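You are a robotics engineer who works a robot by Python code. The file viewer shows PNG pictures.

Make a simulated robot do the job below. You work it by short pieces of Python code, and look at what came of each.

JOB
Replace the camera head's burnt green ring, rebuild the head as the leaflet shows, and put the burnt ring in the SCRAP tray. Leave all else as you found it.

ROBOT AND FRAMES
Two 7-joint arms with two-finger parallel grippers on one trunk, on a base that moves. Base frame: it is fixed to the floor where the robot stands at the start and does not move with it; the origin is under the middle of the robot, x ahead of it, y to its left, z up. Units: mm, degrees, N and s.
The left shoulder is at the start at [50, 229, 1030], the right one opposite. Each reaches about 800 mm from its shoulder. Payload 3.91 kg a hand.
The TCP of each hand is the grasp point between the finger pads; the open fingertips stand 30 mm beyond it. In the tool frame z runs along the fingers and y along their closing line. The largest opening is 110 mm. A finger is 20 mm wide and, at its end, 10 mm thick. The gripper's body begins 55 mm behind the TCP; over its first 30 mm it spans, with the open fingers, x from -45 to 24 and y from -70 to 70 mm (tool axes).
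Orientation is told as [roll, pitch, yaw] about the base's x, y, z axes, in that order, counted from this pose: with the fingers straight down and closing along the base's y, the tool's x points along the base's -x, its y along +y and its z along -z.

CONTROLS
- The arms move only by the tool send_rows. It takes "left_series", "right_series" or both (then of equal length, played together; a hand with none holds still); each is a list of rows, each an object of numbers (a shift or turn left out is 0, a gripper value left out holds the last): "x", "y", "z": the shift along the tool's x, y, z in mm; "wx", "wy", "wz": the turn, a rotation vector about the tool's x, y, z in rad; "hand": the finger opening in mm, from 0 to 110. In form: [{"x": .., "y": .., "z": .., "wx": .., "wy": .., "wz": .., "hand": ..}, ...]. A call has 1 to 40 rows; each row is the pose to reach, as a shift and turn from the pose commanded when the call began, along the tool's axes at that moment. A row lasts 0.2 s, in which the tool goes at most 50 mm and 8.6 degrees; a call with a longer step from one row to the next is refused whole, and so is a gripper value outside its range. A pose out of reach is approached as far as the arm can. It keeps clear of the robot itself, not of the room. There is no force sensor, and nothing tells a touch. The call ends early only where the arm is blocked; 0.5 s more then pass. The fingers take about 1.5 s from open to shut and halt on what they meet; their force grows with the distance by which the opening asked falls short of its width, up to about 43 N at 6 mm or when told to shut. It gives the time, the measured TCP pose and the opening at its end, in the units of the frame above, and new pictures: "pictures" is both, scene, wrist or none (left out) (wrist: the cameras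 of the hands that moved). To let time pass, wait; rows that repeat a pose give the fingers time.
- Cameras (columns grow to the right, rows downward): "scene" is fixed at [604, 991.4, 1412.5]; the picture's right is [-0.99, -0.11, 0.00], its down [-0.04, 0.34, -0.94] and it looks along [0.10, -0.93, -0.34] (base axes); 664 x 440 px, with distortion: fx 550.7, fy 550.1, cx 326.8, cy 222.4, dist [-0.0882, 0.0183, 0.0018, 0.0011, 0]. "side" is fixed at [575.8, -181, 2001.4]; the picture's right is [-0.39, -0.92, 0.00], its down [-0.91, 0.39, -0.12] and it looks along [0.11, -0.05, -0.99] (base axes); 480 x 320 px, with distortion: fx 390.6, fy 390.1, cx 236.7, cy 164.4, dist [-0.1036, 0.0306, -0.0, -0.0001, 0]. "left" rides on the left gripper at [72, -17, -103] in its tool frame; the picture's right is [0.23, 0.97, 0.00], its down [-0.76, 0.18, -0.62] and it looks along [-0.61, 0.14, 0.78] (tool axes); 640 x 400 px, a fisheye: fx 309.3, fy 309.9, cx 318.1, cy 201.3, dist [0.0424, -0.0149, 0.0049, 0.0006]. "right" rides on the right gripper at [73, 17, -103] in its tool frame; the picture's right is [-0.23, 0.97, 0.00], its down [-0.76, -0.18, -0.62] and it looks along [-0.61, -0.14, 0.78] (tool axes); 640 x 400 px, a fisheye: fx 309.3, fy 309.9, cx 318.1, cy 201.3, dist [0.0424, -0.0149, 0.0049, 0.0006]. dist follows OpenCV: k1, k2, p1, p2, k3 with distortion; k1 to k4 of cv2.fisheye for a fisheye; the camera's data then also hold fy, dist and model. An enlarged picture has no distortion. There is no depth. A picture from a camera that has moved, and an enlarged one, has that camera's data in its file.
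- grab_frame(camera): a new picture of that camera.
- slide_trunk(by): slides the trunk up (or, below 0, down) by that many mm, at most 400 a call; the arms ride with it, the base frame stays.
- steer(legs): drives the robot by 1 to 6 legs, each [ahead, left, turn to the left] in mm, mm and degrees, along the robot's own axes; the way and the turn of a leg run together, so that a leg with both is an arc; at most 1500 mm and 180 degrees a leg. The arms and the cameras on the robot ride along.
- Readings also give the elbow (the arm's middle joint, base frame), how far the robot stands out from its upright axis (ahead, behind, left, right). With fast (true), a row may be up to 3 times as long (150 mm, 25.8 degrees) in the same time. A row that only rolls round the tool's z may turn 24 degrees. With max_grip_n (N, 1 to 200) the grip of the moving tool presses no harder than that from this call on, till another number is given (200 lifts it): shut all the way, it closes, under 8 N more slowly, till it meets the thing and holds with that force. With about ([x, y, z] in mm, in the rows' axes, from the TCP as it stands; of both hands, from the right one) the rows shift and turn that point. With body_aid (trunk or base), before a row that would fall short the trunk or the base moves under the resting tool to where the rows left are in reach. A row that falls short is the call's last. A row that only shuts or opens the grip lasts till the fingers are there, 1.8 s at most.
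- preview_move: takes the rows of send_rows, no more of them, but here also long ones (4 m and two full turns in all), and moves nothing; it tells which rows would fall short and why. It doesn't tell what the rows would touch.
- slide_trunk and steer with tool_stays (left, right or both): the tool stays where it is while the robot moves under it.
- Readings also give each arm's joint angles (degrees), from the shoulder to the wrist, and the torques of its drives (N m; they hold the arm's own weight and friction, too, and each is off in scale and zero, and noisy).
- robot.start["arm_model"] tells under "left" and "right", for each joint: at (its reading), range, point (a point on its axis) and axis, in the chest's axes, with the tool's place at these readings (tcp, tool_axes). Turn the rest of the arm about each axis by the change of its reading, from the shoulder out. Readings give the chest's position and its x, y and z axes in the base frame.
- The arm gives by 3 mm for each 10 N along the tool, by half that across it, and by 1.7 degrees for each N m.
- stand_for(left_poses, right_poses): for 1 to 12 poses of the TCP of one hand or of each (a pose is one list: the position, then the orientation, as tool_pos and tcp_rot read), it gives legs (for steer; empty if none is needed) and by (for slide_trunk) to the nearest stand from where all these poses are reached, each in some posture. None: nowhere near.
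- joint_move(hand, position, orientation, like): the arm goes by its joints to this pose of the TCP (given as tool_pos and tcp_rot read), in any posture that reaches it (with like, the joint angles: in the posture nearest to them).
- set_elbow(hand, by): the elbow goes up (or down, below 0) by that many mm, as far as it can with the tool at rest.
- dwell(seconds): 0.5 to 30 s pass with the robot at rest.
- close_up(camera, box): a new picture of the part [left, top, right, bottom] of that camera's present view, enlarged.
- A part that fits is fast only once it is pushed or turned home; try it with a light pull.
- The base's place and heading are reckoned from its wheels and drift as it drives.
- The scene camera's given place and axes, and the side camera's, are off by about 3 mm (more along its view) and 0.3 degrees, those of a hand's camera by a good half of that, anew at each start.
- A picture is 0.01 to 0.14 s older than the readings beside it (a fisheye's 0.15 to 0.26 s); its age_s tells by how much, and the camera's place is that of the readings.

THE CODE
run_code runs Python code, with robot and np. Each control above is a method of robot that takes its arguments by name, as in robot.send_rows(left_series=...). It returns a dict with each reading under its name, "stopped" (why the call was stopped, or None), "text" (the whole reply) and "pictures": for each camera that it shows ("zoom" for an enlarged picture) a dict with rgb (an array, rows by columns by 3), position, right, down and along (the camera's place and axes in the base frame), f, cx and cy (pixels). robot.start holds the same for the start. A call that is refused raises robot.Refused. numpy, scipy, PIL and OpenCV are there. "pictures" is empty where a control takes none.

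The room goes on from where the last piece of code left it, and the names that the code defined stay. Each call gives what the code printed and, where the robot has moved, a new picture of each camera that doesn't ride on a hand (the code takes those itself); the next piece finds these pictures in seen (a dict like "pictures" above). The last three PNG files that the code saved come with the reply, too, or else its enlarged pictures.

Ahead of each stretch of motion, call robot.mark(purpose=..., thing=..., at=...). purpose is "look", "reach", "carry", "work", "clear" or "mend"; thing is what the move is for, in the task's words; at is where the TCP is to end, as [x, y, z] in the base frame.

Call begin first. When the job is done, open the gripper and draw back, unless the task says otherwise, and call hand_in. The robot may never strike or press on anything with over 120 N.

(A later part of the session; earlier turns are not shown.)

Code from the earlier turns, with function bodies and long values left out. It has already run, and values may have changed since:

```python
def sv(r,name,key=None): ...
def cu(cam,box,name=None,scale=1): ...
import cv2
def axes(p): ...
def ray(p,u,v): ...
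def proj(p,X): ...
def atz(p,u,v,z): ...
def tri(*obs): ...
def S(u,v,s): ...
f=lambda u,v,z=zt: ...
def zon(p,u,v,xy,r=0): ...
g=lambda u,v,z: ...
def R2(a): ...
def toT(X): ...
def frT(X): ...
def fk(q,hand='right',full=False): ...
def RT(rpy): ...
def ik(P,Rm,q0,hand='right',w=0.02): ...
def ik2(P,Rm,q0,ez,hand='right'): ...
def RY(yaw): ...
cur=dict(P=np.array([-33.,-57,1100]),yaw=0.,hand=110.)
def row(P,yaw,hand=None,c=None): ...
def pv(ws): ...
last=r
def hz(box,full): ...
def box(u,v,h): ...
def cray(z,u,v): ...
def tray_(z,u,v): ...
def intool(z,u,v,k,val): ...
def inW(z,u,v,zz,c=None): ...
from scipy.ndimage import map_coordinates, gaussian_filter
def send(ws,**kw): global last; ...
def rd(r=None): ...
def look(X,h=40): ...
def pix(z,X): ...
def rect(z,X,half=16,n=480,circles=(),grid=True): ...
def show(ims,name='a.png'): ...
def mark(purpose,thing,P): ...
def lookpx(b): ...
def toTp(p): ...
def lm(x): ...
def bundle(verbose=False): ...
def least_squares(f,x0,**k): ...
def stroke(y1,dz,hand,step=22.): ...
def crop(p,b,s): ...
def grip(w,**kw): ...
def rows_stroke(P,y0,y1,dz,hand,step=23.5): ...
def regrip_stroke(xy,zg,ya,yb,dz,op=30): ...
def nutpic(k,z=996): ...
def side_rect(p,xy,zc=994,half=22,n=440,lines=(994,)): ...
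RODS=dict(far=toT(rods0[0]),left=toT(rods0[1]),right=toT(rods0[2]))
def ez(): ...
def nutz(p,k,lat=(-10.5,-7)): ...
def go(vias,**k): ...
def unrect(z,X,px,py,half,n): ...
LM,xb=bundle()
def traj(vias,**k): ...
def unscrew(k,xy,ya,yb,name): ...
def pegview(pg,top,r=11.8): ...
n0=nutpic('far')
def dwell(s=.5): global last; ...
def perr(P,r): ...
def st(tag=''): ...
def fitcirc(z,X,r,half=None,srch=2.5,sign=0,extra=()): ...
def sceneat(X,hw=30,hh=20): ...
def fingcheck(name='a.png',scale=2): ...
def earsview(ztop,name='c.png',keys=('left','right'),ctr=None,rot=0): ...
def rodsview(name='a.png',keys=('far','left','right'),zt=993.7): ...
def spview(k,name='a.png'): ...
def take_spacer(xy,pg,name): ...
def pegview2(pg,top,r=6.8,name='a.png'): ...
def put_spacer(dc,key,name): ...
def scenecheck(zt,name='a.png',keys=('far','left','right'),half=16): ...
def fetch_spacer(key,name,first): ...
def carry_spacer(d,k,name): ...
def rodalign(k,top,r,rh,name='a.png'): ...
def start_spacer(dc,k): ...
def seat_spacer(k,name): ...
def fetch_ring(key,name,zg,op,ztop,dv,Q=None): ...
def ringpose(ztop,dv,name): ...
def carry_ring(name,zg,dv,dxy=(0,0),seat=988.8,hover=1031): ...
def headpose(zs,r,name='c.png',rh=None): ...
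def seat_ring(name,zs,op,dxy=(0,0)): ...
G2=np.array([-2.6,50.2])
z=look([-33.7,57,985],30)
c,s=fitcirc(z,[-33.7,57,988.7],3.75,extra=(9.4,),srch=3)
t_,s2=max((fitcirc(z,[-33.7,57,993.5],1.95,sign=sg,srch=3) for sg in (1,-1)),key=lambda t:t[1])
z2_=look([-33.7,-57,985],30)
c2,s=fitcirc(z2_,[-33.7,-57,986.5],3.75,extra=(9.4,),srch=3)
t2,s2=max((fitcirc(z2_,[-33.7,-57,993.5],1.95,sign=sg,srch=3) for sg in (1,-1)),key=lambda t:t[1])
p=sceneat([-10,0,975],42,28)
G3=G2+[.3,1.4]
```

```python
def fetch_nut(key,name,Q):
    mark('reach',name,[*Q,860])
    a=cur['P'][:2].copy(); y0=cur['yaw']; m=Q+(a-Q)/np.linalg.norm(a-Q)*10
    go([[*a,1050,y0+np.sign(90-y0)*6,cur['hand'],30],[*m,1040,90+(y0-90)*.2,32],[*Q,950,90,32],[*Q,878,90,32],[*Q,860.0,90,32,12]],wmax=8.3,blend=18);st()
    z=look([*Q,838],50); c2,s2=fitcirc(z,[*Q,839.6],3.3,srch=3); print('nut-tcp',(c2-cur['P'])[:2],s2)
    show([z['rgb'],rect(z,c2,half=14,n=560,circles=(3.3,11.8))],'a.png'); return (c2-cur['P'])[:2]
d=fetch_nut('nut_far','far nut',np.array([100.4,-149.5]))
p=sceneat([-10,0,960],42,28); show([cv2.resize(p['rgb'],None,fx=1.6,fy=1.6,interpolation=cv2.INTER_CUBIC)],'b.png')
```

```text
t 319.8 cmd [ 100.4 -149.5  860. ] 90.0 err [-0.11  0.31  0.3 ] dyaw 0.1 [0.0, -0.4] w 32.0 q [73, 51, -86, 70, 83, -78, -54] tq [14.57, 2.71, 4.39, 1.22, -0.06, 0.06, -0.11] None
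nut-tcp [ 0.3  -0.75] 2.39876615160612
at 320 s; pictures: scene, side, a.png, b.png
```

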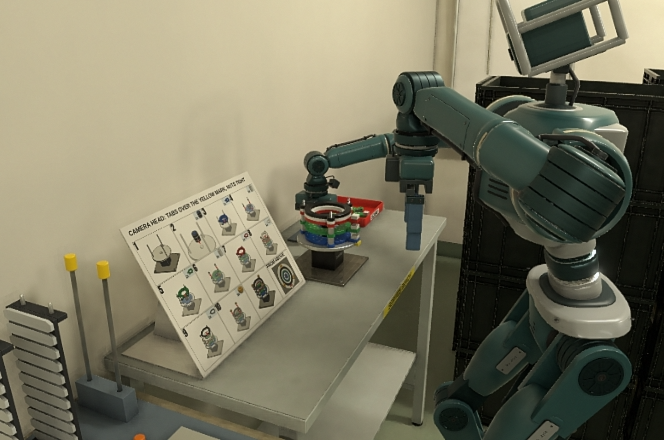

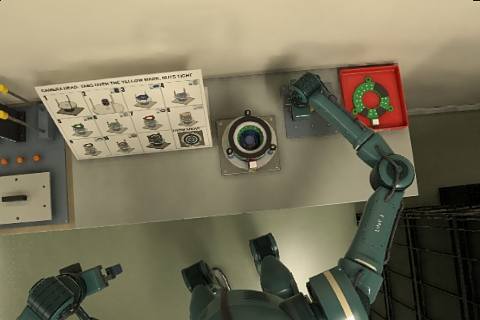

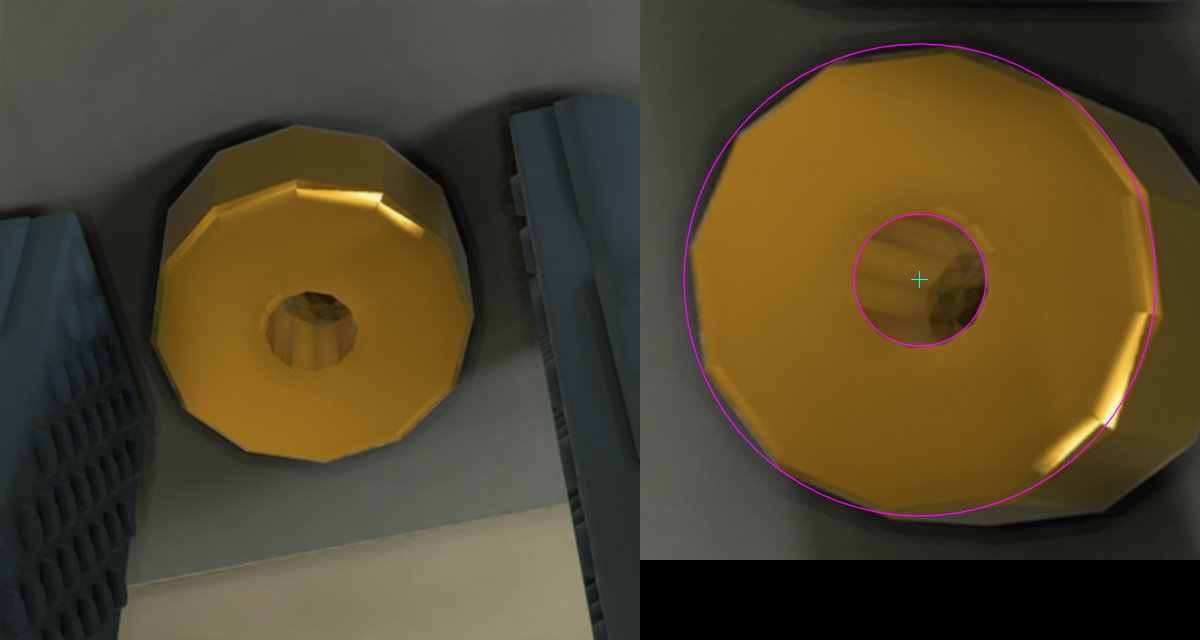

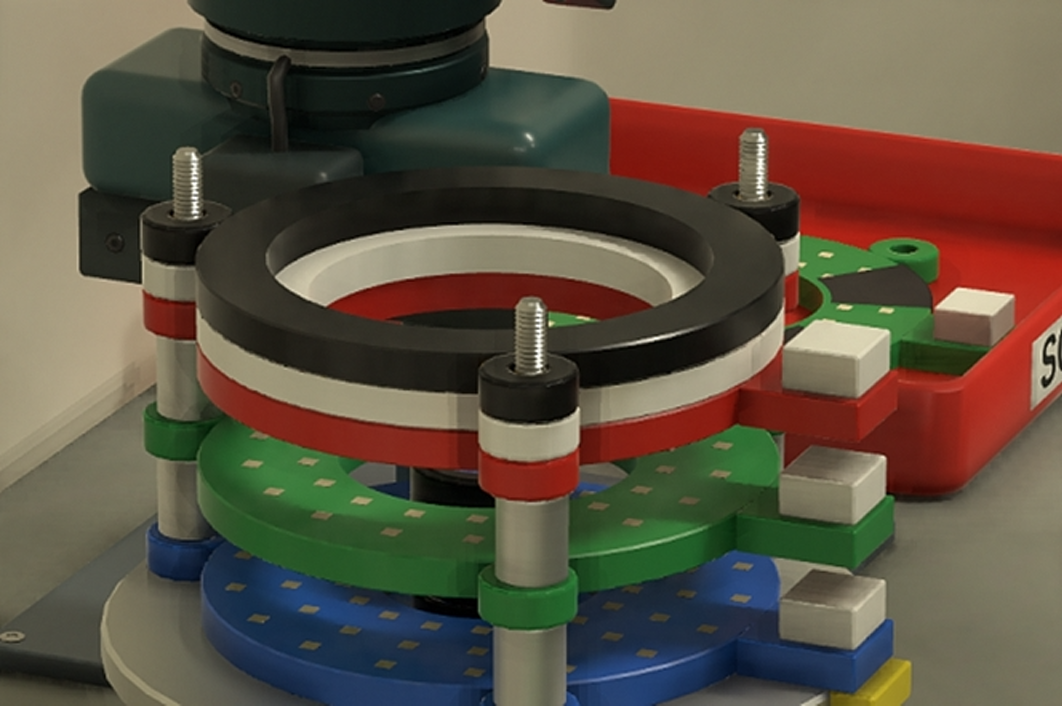

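```python
def carry_nut(d,yg,k,name,ys):
    Q=cur['P'][:2]+d
    send([[*Q,860.0,yg,28],[*Q,860.0,yg,0]]);st()
    R=LM['rod_'+k][:2]
    mark('carry',name,[*R,1018])
    m=Q+(R-Q)/np.linalg.norm(R-Q)*10
    go([[*Q,872,yg,0,10],[*Q,985,yg+8,0],[*m,1062,yg+30,0],[*R,1068,ys-8,0],[*R,1055,ys,0,10]],wmax=8.3,blend=16);st()
    return rodalign(k,20.4,11.3,3.3)
def rodalign(k,top,r,rh,name='a.png'):
    X=np.r_[LM['rod_'+k][:2],993.5]
    z=look((X+cur['P']-[0,0,top])/2,55)
    c,s=max((fitcirc(z,X,1.95,sign=sg,srch=3) for sg in (1,-1)),key=lambda t:t[1]); c2,s2=fitcirc(z,[*cur['P'][:2],cur['P'][2]-top],rh,extra=(r,))
    print('tip-tcp',(c-cur['P'])[:2],round(s,2),'part-tcp',(c2-cur['P'])[:2],round(s2,2),'corr',(c-c2)[:2])
    p=sceneat([*RODS[k],1014],24,16); im=side_rect(p,RODS[k],zc=1014,half=26,n=520,lines=()); cv2.line(im,(260,0),(260,520),(0,255,255),1)
    show([z['rgb'],rect(z,c,half=6,n=240,circles=(2,)),rect(z,c2,half=r+2,n=440,circles=(rh,r)),im],name); return (c-c2)[:2]
dc=carry_nut(np.array([.2,-.6]),96,'far','far nut',225)
```

```text
t 320.5 cmd [ 100.6 -150.1  860. ] 96.0 err [-0.61 -0.44 -0.2 ] dyaw -0.1 [-0.3, 0.1] w 22.1 q [75, 51, -88, 70, 84, -77, -59] tq [15.6, 1.83, 3.89, 0.93, -0.13, -0.04, -0.15] None
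 t 325.7 cmd [  65.35   -0.17 1055.  ] 225.0 err [ 0.9  -1.04 -0.9 ] dyaw -0.2 [-0.1, -0.3] w 22.1 q [93, 37, -82, 77, 90, -101, -167] tq [16.88, -0.55, 4.51, 0.93, -0.17, 0.0, -0.17] None
tip-tcp [-0.25  0.75] 5.51 part-tcp [0.5 0.4] 5.09 corr [-0.75  0.35]
at 326 s; pictures: scene, side, a.png
```

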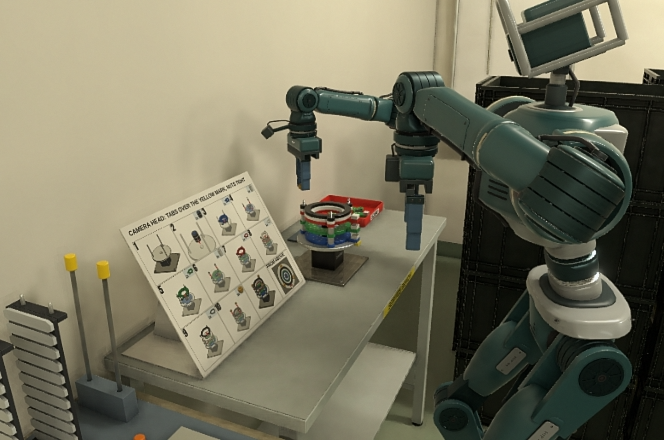

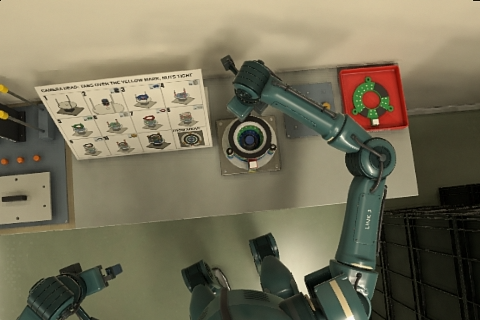

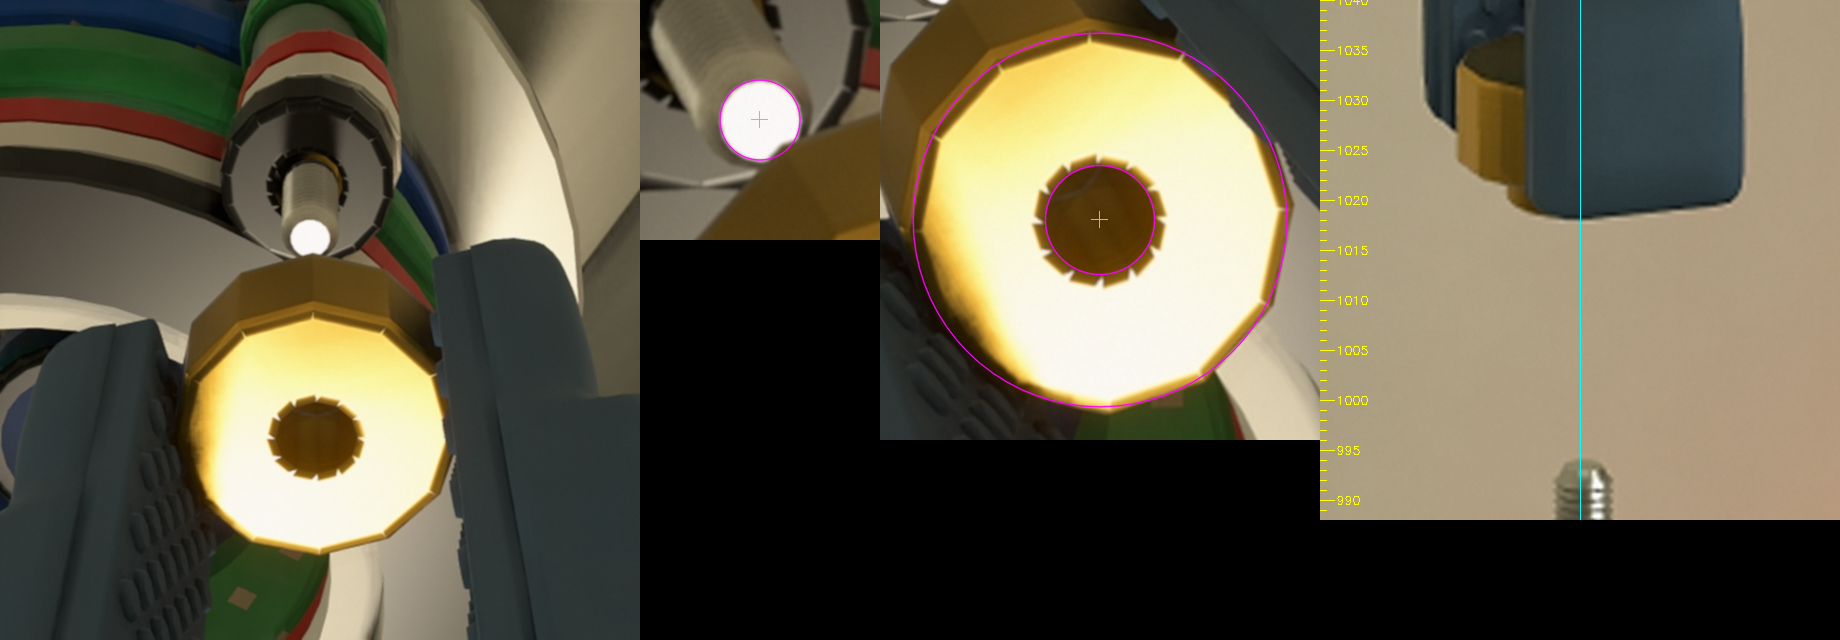

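```python
def nutshow(k,ps,name='a.png'): show([side_rect(p,RODS[k])[:,:380] for p in ps],name)
NF=cur['P'][:2]+[-.85,.25]
go([[*NF,1034,225,0],[*NF,1022,225,0,4]],vmax=10,wmax=8,blend=2);st()
p0=nutpic('far'); nutshow('far',[p0])
z=look([*NF,1000],35); show([z['rgb']],'b.png')
```

```text
t 327.3 cmd [  64.5     0.08 1022.  ] 225.0 err [-1.72 -0.6  -0.1 ] dyaw -0.2 [0.0, -0.3] w 22.1 q [90, 38, -83, 78, 89, -97, -167] tq [16.54, 0.42, 4.62, 0.84, 0.08, 0.01, -0.1] None
at 327 s; pictures: scene, side, a.png, b.png
```

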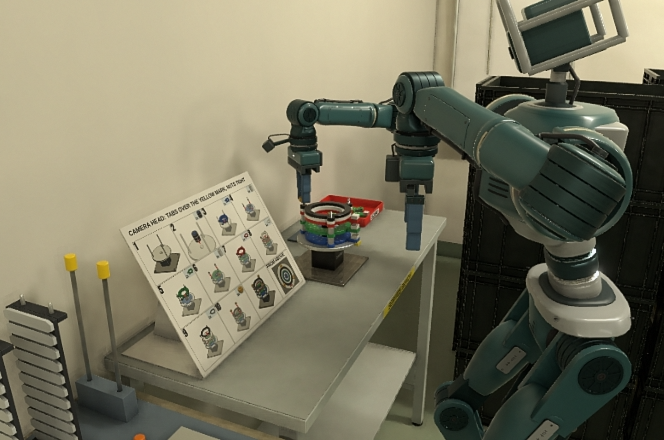

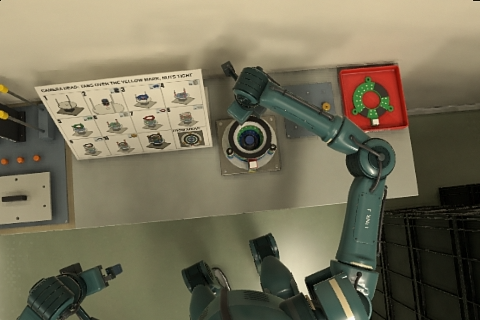

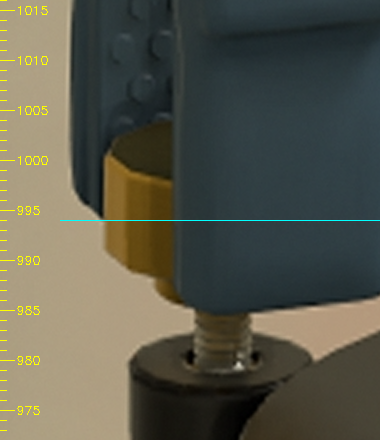

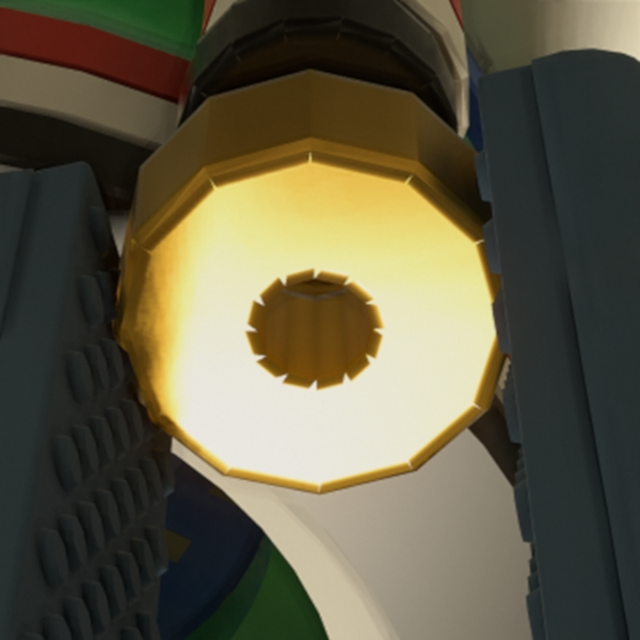

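```python
NF=NF+[.4,0]
mark('work','far nut',[*NF,1014.5])
send([[*NF,1020.6,225,0],[*NF,1019,225,0],[*NF,1018,225,0]]+rows_stroke([*NF,1018],225,-105,-.92,0));st()
p1=nutpic('far'); nutshow('far',[p0,p1])
z=look([*NF,997],35); show([z['rgb']],'b.png')
```

```text
t 331.5 cmd [  64.9     0.08 1017.08] -105.0 err [ 0.83 -0.31  0.42] dyaw -0.0 [0.0, -0.2] w 22.0 q [88, 38, -81, 79, 87, -98, 163] tq [15.68, -1.21, 4.7, 1.3, 0.24, 0.06, -0.16] None
at 332 s; pictures: scene, side, a.png, b.png
```

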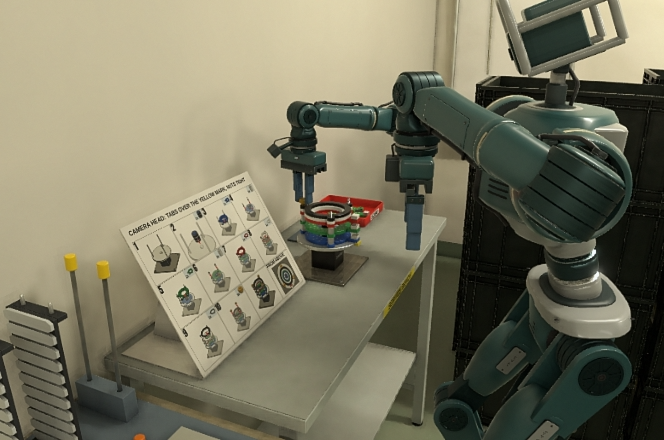

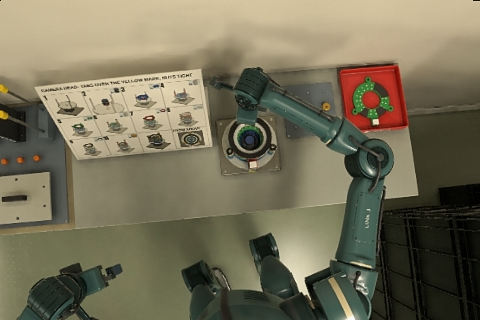

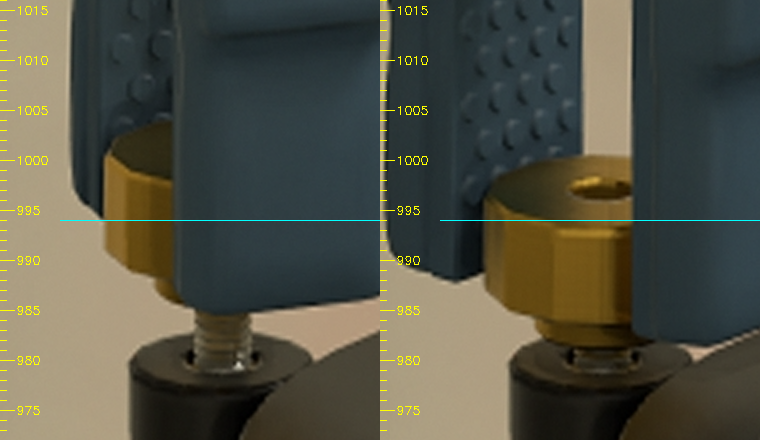

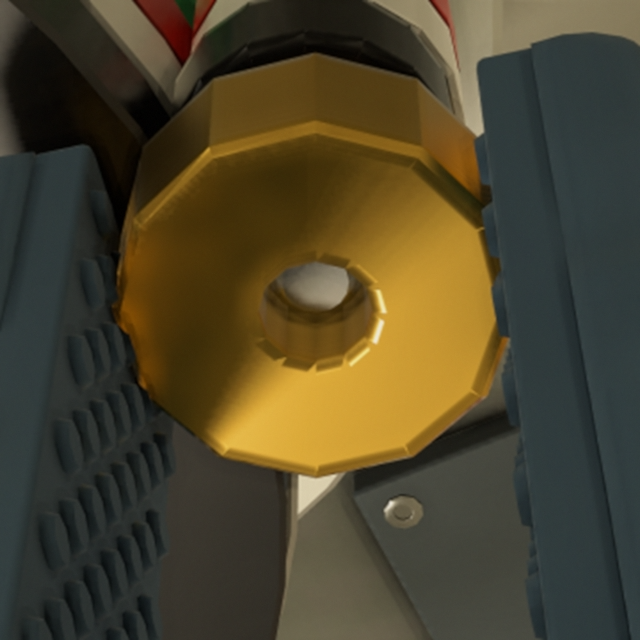

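```python
n0far=n0
NF=np.array([65.1,-.1])
ps=[p1]
for i in range(3):
    regrip_stroke(NF,1017.6-.92*i,225,-105,-.92);st(); ps.append(nutpic('far'))
    if last['stopped'] or abs(last['right_joint torques'][6]+.17)>.25: break
nutshow('far',ps+[n0far])
def edgez(p,k,lat=(-5,1)):
    """height of the far edge of the nut's top face and of the lower edge of its head"""
    im=side_rect(p,RODS[k],lines=()).astype(float); a,b=int(220+lat[0]*10),int(220+lat[1]*10); s=gaussian_filter(im[:,a:b].mean(1),(1.5,0))
    g=np.linalg.norm(np.gradient(s,axis=0),axis=1); z=994-(np.arange(440)-219.5)/10
    from scipy.signal import find_peaks
    pk,_=find_peaks(g,height=1.5); out=[]
    for i in pk:
        if 978<z[i]<1003: d=(g[i-1]-g[i+1])/(2*(g[i-1]-2*g[i]+g[i+1])); out.append((round(float(z[i]-d/10),2),round(float(g[i]),1)))
    return out
for p in ps+[n0far]: print(edgez(p,'far'))
```

```text
t 339.6 cmd [  65.1    -0.1  1016.68] -105.0 err [ 0.17 -1.    0.12] dyaw -0.0 [0.1, -0.1] w 21.3 q [88, 38, -81, 78, 87, -98, 163] tq [16.15, -0.23, 4.42, 0.87, -0.02, -0.21, -0.14] None
 t 347.7 cmd [  65.1    -0.1  1015.76] -105.0 err [-0.6   0.12  0.64] dyaw -0.2 [-0.1, -0.2] w 22.7 q [88, 38, -81, 78, 87, -98, 163] tq [16.34, 0.4, 4.4, 0.7, -0.28, -0.18, -0.12] None
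 t 356.2 cmd [  65.1    -0.1  1014.84] -105.0 err [-0.67 -0.32  0.26] dyaw -0.4 [0.2, 0.1] w 22.4 q [88, 38, -81, 79, 87, -98, 163] tq [14.6, 0.38, 4.28, 1.11, -0.03, -0.06, -0.2] None
[(1001.35, 1.8), (1000.49, 9.0), (998.13, 5.5), (997.42, 13.2), (996.05, 9.7), (995.56, 1.7), (993.05, 11.1), (992.29, 9.5), (983.72, 9.2), (983.11, 2.5), (981.42, 7.3), (980.94, 3.8), (980.57, 1.6), (980.15, 3.3), (979.21, 3.1), (978.67, 6.3)]
[(1002.12, 1.8), (999.42, 8.8), (997.23, 6.1), (996.44, 13.4), (995.25, 7.9), (992.07, 10.6), (991.44, 10.9), (982.87, 9.6), (980.75, 4.8), (979.83, 3.8), (979.24, 2.2), (978.67, 7.6)]
[(998.64, 10.8), (996.28, 6.5), (995.6, 16.1), (994.2, 9.7), (993.66, 2.0), (991.79, 3.0), (991.19, 10.8), (990.46, 10.1), (982.02, 6.8), (980.04, 2.6), (979.68, 2.6), (979.09, 4.4), (978.57, 3.8)]
[(997.79, 7.2), (995.39, 5.0), (994.64, 13.2), (993.95, 9.2), (992.99, 4.1), (990.18, 10.8), (989.57, 12.2), (980.97, 14.4), (978.77, 4.2), (978.18, 1.5)]
[(997.24, 13.8), (995.11, 2.8), (994.42, 9.3), (993.73, 7.0), (993.2, 3.3), (992.64, 4.5), (990.52, 6.2), (989.98, 9.2), (989.26, 8.1), (980.63, 15.1), (978.4, 4.3)]
at 356 s; pictures: scene, side, a.png
```

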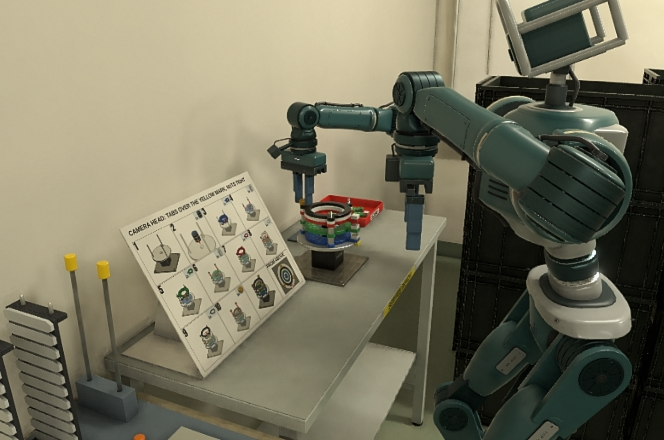

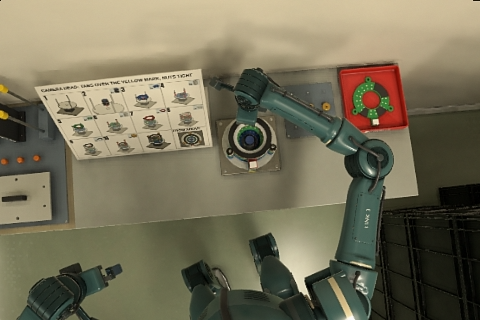

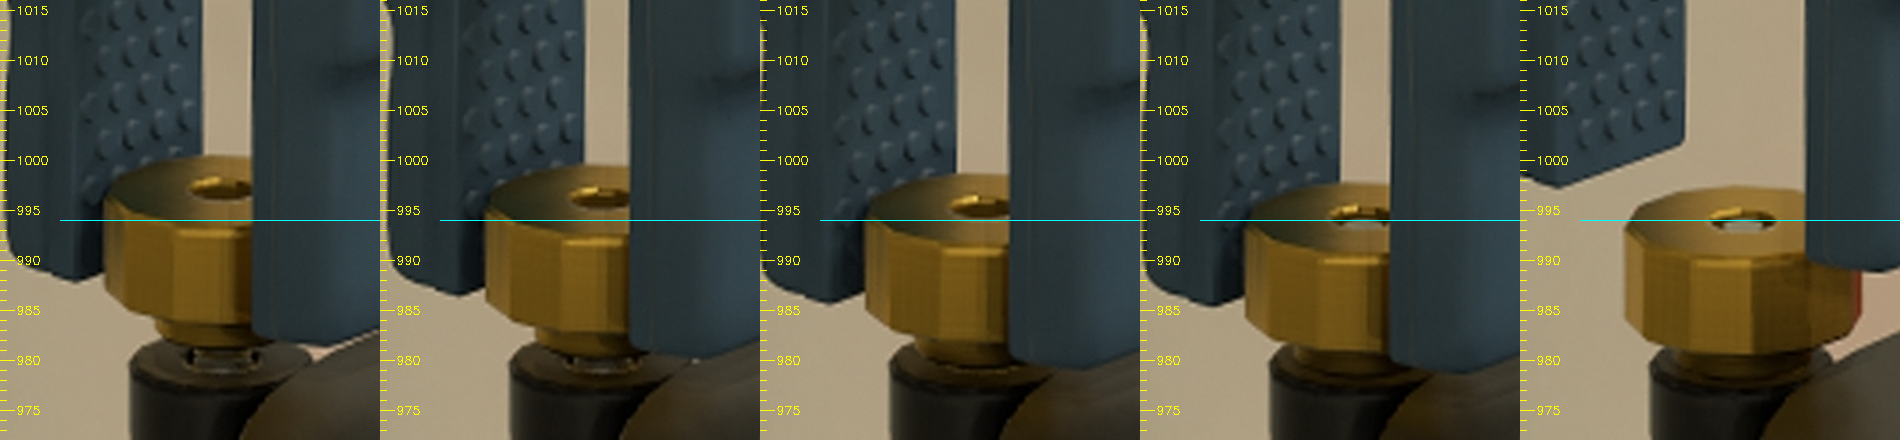

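```python
def tq7(): return last['right_joint torques'][6]
def nutangle(z,xy,zt):
    """direction of the nut's corners (mod 30 deg), from the hand camera"""
    n=560;half=14; im=rect(z,[*xy,zt],half=half,n=n,grid=False).astype(np.float32); im=gaussian_filter(im,(1.5,1.5,0)); gy,gx=np.gradient(im,axis=(0,1))
    s=(np.arange(n)-(n-1)/2)*2*half/n; rr=np.hypot(*np.meshgrid(s,s)); m=(rr>9.5)&(rr<13)
    ang=np.arctan2(-gx,-gy)[m]; w=np.hypot(gx,gy)[m]
    return (np.degrees(np.angle((w**1.5*np.exp(12j*ang)).sum()))/12+15)%30
regrip_stroke(NF,1014.7,75,-25,-.28);st()
z=look([*NF,994],35); print('corner angle',nutangle(z,NF,994))
zs_=[z];ps=[nutpic('far')]
for i in range(4):
    if abs(tq7()+.16)>.25 or last['stopped']: break
    y=cur['yaw']; send([[*cur['P'],y-8,0],[*cur['P'],y-15,0]]);st()
    z=look([*NF,994],35); zs_.append(z); print('corner angle',nutangle(z,NF,994))
show([rect(z,[*NF,994],half=16,n=380) for z in zs_],'a.png')
```

```text
t 361.2 cmd [  65.1    -0.1  1014.42] -25.0 err [ 0.2  -0.78 -0.92] dyaw 0.1 [-0.1, 0.0] w 22.2 q [89, 38, -83, 79, 88, -96, 83] tq [15.57, 0.37, 4.59, 0.95, 0.25, -0.42, -0.11] None
corner angle 25.890564
 t 361.9 cmd [  65.1    -0.1  1014.42] -40.0 err [ 0.17 -0.68 -0.92] dyaw 0.1 [-0.1, 0.1] w 22.2 q [89, 38, -82, 78, 88, -97, 98] tq [16.21, -0.25, 4.69, 0.66, -0.08, -0.16, -0.09] None
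corner angle 10.736049
 t 362.7 cmd [  65.1    -0.1  1014.42] -55.0 err [ 0.27 -0.65 -0.92] dyaw -0.0 [-0.1, 0.1] w 22.2 q [88, 38, -81, 78, 87, -97, 113] tq [16.58, 0.16, 4.72, 1.23, -0.15, -0.06, -0.14] None
corner angle 24.724522
 t 363.5 cmd [  65.1    -0.1  1014.42] -70.0 err [ 0.27 -0.65 -1.02] dyaw -0.1 [-0.1, 0.1] w 22.2 q [88, 38, -81, 79, 87, -97, 128] tq [17.73, 0.78, 4.81, 1.4, 0.33, -0.3, -0.09] None
corner angle 8.760933
 t 364.2 cmd [  65.1    -0.1  1014.42] -85.0 err [ 0.39 -0.72 -1.02] dyaw -0.1 [-0.1, 0.1] w 22.2 q [88, 38, -81, 79, 87, -97, 143] tq [16.85, 0.51, 4.83, 1.14, 0.12, -0.44, -0.02] None
corner angle 23.666798
at 364 s; pictures: scene, side, a.png
```

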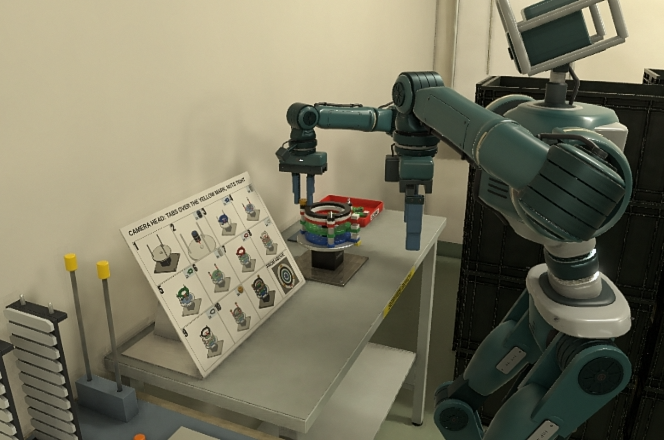

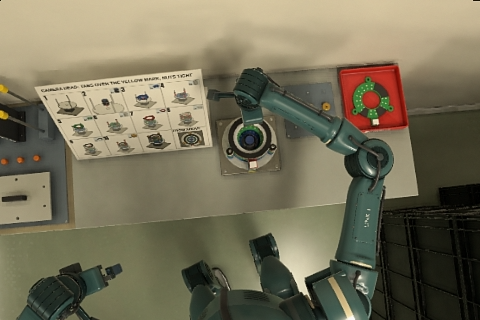

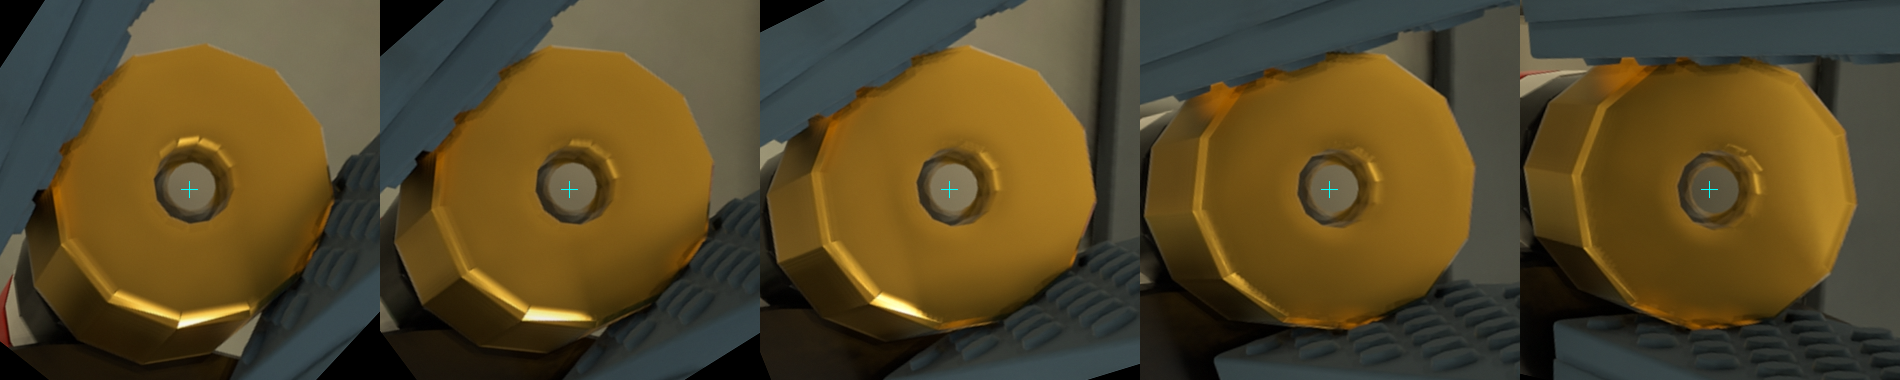

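```python
p=nutpic('far'); print(edgez(p,'far')); print(edgez(n0far,'far'))
y=cur['yaw']; send([[*cur['P'],y-10,0],[*cur['P'],y-20,0]]);st()
z=look([*NF,994],35); print('corner angle',nutangle(z,NF,994))
p2=nutpic('far'); print(edgez(p2,'far'))
nutshow('far',[p,p2,n0far])
```

```text
[(997.15, 13.7), (994.64, 7.9), (993.8, 7.6), (993.1, 3.4), (992.62, 3.7), (990.48, 8.4), (989.85, 4.9), (989.15, 5.3), (980.59, 11.9), (978.35, 3.2)]
[(997.24, 13.8), (995.11, 2.8), (994.42, 9.3), (993.73, 7.0), (993.2, 3.3), (992.64, 4.5), (990.52, 6.2), (989.98, 9.2), (989.26, 8.1), (980.63, 15.1), (978.4, 4.3)]
 t 365.0 cmd [  65.1    -0.1  1014.42] -105.0 err [ 0.39 -0.72 -1.12] dyaw 0.4 [-0.1, 0.1] w 22.2 q [88, 38, -81, 79, 87, -97, 162] tq [18.72, 0.82, 5.19, 1.33, 0.26, -0.16, -0.01] None
corner angle 4.4133596
[(1001.73, 1.8), (997.17, 9.1), (994.93, 5.9), (994.21, 8.5), (993.73, 4.6), (992.59, 3.6), (990.39, 3.0), (989.76, 10.3), (989.12, 10.4), (980.46, 10.3), (978.25, 2.8)]
at 365 s; pictures: scene, side, a.png
```

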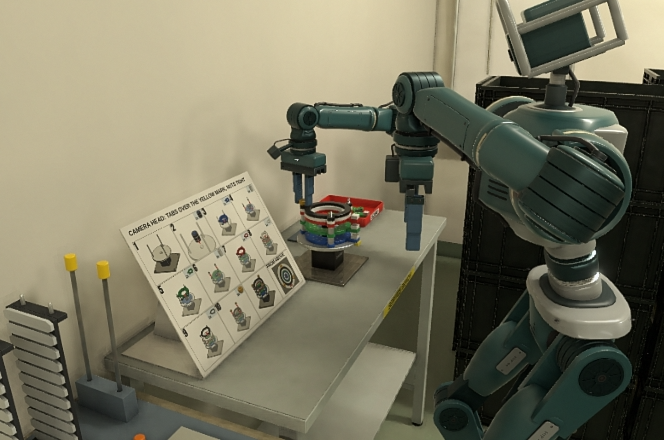

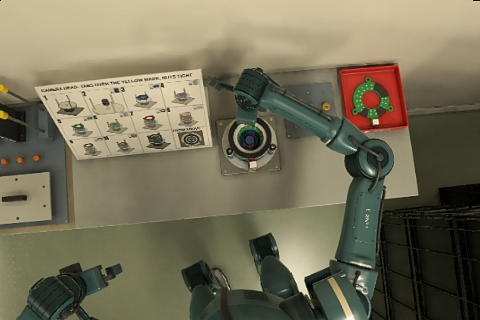

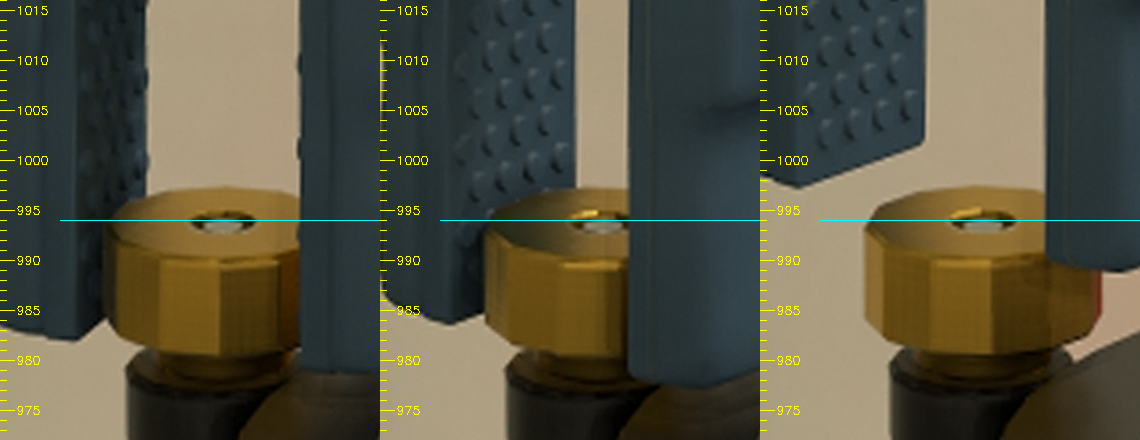

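```python
regrip_stroke(NF,1014.2,-15,-30,0);st()
z=look([*NF,994],35); a_prev=nutangle(z,NF,994); print('corner angle',a_prev)
zs_=[z]
for i in range(4):
    if abs(tq7()+.16)>.45 or last['stopped']: break
    y=cur['yaw']; send([[*cur['P'],y-8,0],[*cur['P'],y-15,0]]);st()
    z=look([*NF,994],35); zs_.append(z); a=nutangle(z,NF,994); turned=(a_prev-a+7.5)%30-7.5; a_prev=a; print('nut turned %.1f of 15'%turned)
    if turned<11: break
p3=nutpic('far'); print(edgez(p3,'far'))
show([rect(z,[*NF,994],half=16,n=380) for z in zs_],'a.png')
```

```text
t 368.1 cmd [  65.1   -0.1 1014.2] -30.0 err [ 0.61 -1.07 -1.1 ] dyaw 0.2 [0.1, 0.1] w 22.0 q [88, 38, -82, 79, 87, -96, 88] tq [17.35, 0.93, 4.65, 0.97, 0.46, -0.44, -0.01] None
corner angle 21.290869
 t 369.1 cmd [  65.1   -0.1 1014.2] -45.0 err [ 0.61 -1.07 -1.1 ] dyaw 0.5 [0.0, 0.1] w 22.0 q [88, 38, -81, 78, 87, -97, 102] tq [16.11, 0.53, 4.49, 0.66, -0.06, -0.12, 0.1] None
nut turned 15.3 of 15
 t 370.2 cmd [  65.1   -0.1 1014.2] -60.0 err [ 0.51 -1.1  -1.1 ] dyaw 0.4 [-0.2, 0.0] w 22.1 q [87, 38, -80, 78, 86, -97, 117] tq [18.17, 0.76, 5.15, 0.96, -0.02, 0.0, 0.06] None
nut turned 16.6 of 15
 t 371.0 cmd [  65.1   -0.1 1014.2] -75.0 err [ 0.48 -1.   -1.  ] dyaw 0.4 [-0.1, 0.0] w 22.7 q [89, 38, -82, 78, 88, -97, 132] tq [17.94, 0.47, 5.34, 0.89, -0.12, -0.02, 0.06] None
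nut turned 5.1 of 15
[(997.03, 13.5), (994.56, 5.3), (993.75, 5.5), (992.69, 4.5), (992.27, 3.1), (990.24, 7.6), (989.56, 5.4), (988.87, 7.9), (980.33, 8.0), (978.07, 4.6)]
at 371 s; pictures: scene, side, a.png
```

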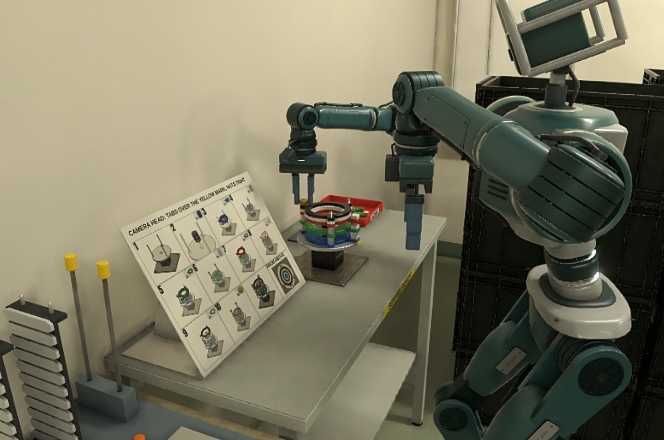

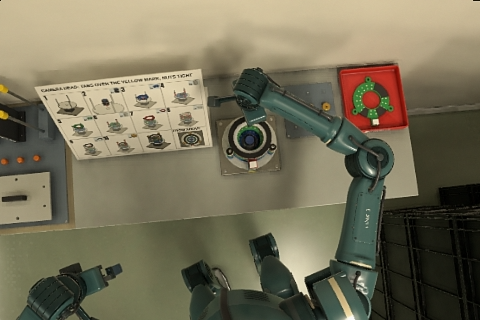

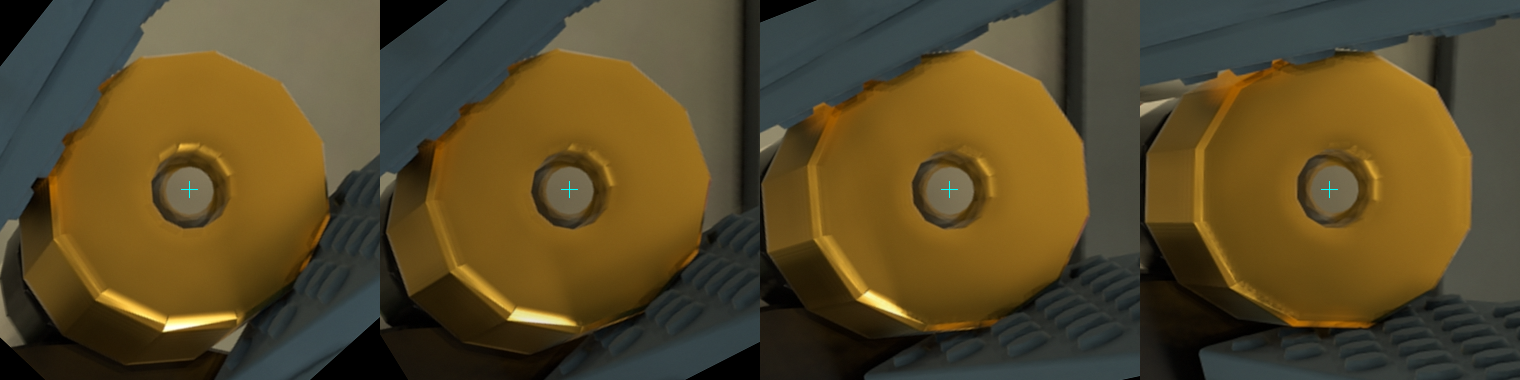

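```python
mark('clear','far nut',[*NF,1050]); grip(31)
d=fetch_nut('nut_left','left nut',np.array([99.9,-199.6]))
z=look([*cur['P'][:2],838],50); a=nutangle(z,cur['P'][:2]+d,839.6); yg=90+((a+15-90+15)%30-15); print(a,yg)
p=sceneat([-10,0,960],42,28); show([cv2.resize(p['rgb'],None,fx=1.6,fy=1.6,interpolation=cv2.INTER_CUBIC)],'b.png')
```

```text
t 377.8 cmd [  99.9 -199.6  860. ] 90.0 err [ 0.05  0.2  -1.1 ] dyaw -0.1 [0.3, 0.0] w 30.8 q [73, 56, -85, 69, 84, -78, -59] tq [14.19, 2.26, 4.11, 1.36, -0.13, 0.01, -0.1] None
nut-tcp [-0.35 -1.6 ] 2.947296548097885
24.450779 99.450775
at 378 s; pictures: scene, side, a.png, b.png
```

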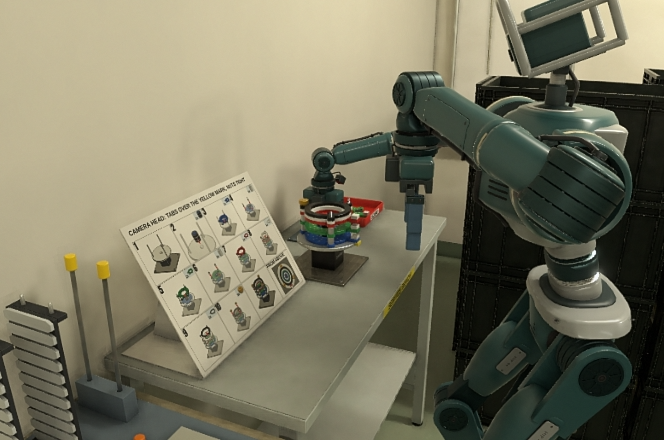

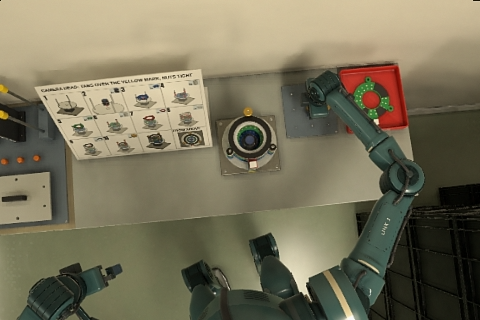

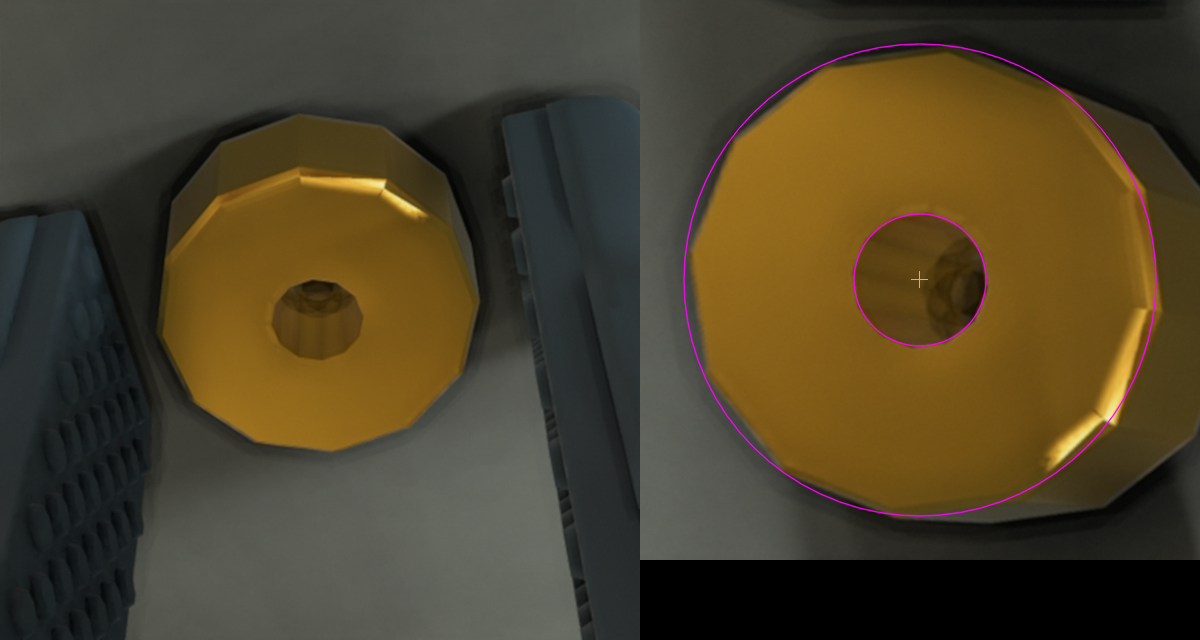

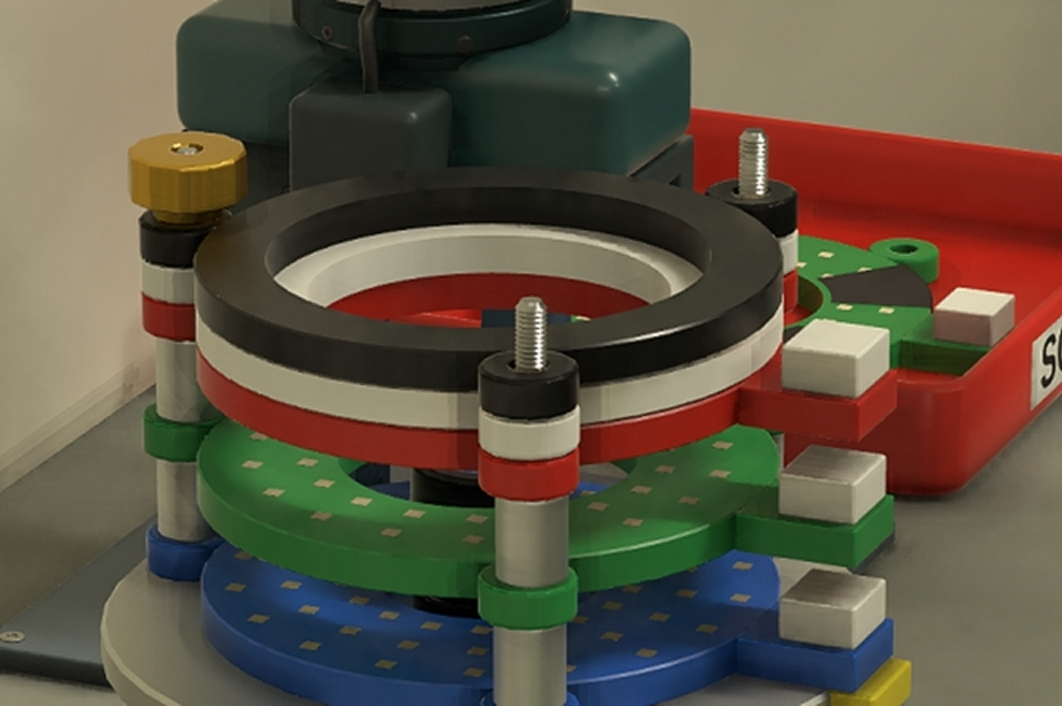

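```python
dc=carry_nut(np.array([-.3,-1.1]),98,'left','left nut',245)
```

```text
t 378.6 cmd [  99.6 -200.7  860. ] 98.0 err [-0.75  1.16  1.4 ] dyaw 0.1 [0.1, -0.2] w 22.7 q [74, 56, -87, 70, 85, -77, -67] tq [14.41, 2.41, 4.15, 1.31, -0.13, -0.1, -0.09] None
 t 384.2 cmd [ -33.73   56.86 1055.  ] 245.0 err [ 0.74 -1.    0.2 ] dyaw -0.2 [-0.4, 0.0] w 22.7 q [92, 35, -80, 97, 94, -101, -165] tq [15.0, 0.6, 4.8, 0.86, -0.11, 0.02, -0.23] None
tip-tcp [0.3  0.45] 3.99 part-tcp [0.75 2.4 ] 4.19 corr [-0.45 -1.95]
at 384 s; pictures: scene, side, a.png
```

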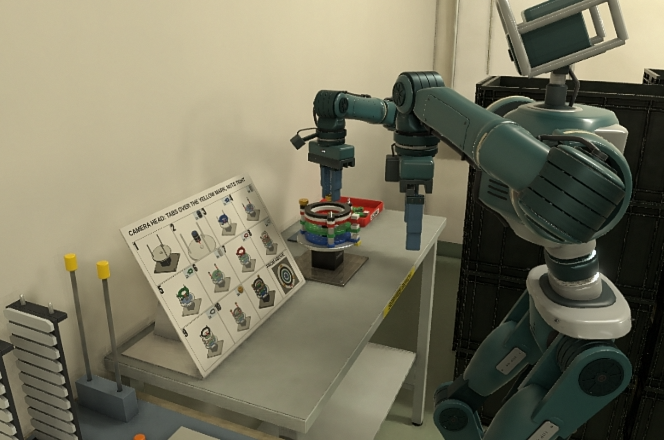

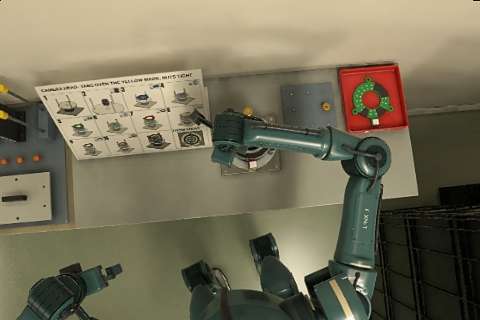

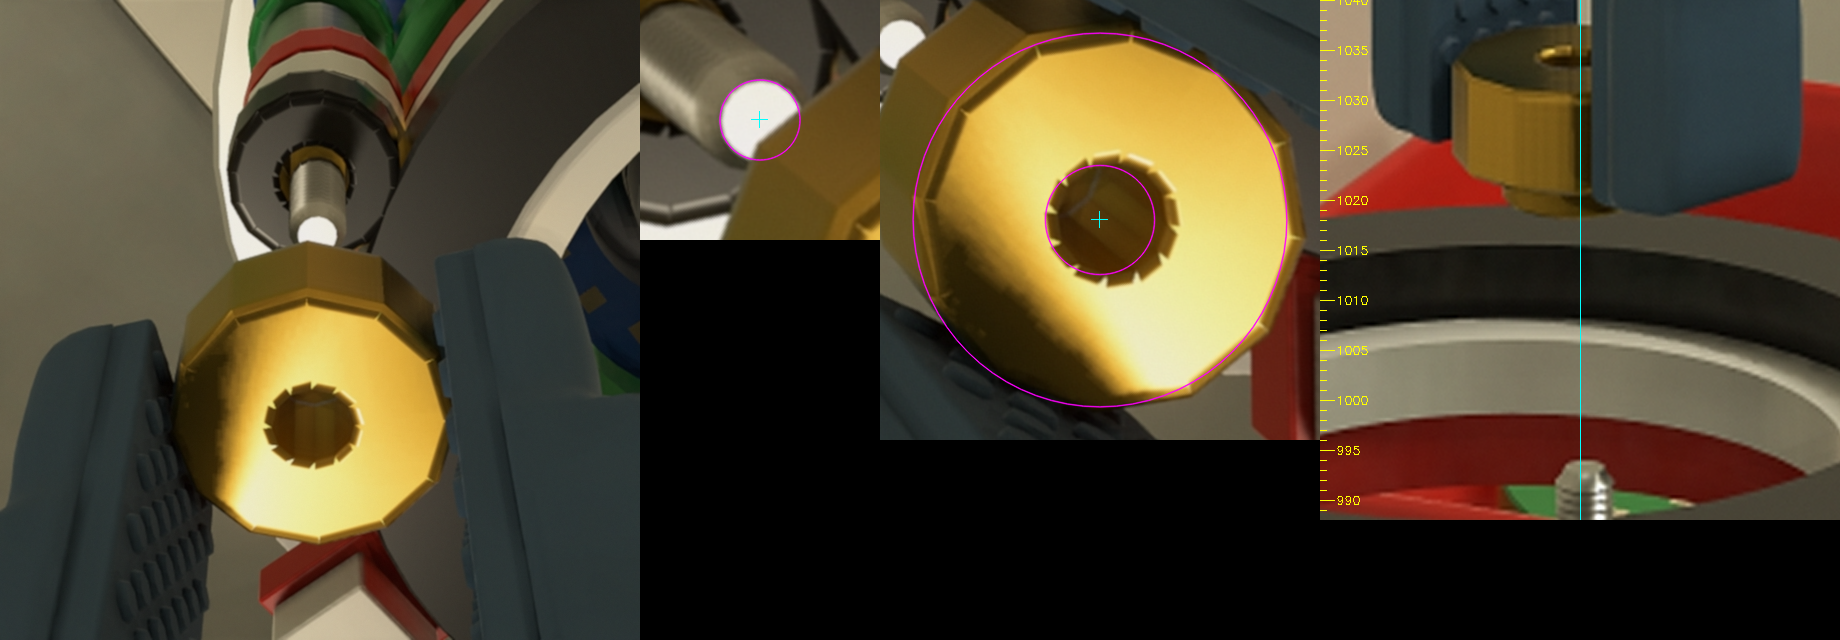

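```python
eN=RY(245).T@np.array([.7,1.3,0])
NLp=cur['P'][:2]+[-.85,-1.15]
go([[*NLp,1034,245,0],[*NLp,1022,245,0,4]],vmax=10,wmax=8,blend=2);st()
p0=nutpic('left'); nutshow('left',[p0])
z=look([*NLp,1000],35); show([z['rgb']],'b.png')
```

```text
t 385.7 cmd [ -34.58   55.71 1022.  ] 245.0 err [-1.06 -0.06 -0.6 ] dyaw -0.2 [-0.4, 0.0] w 22.7 q [89, 36, -81, 98, 90, -98, -165] tq [15.11, 0.56, 4.72, 1.16, -0.12, 0.03, -0.14] None
at 386 s; pictures: scene, side, a.png, b.png
```

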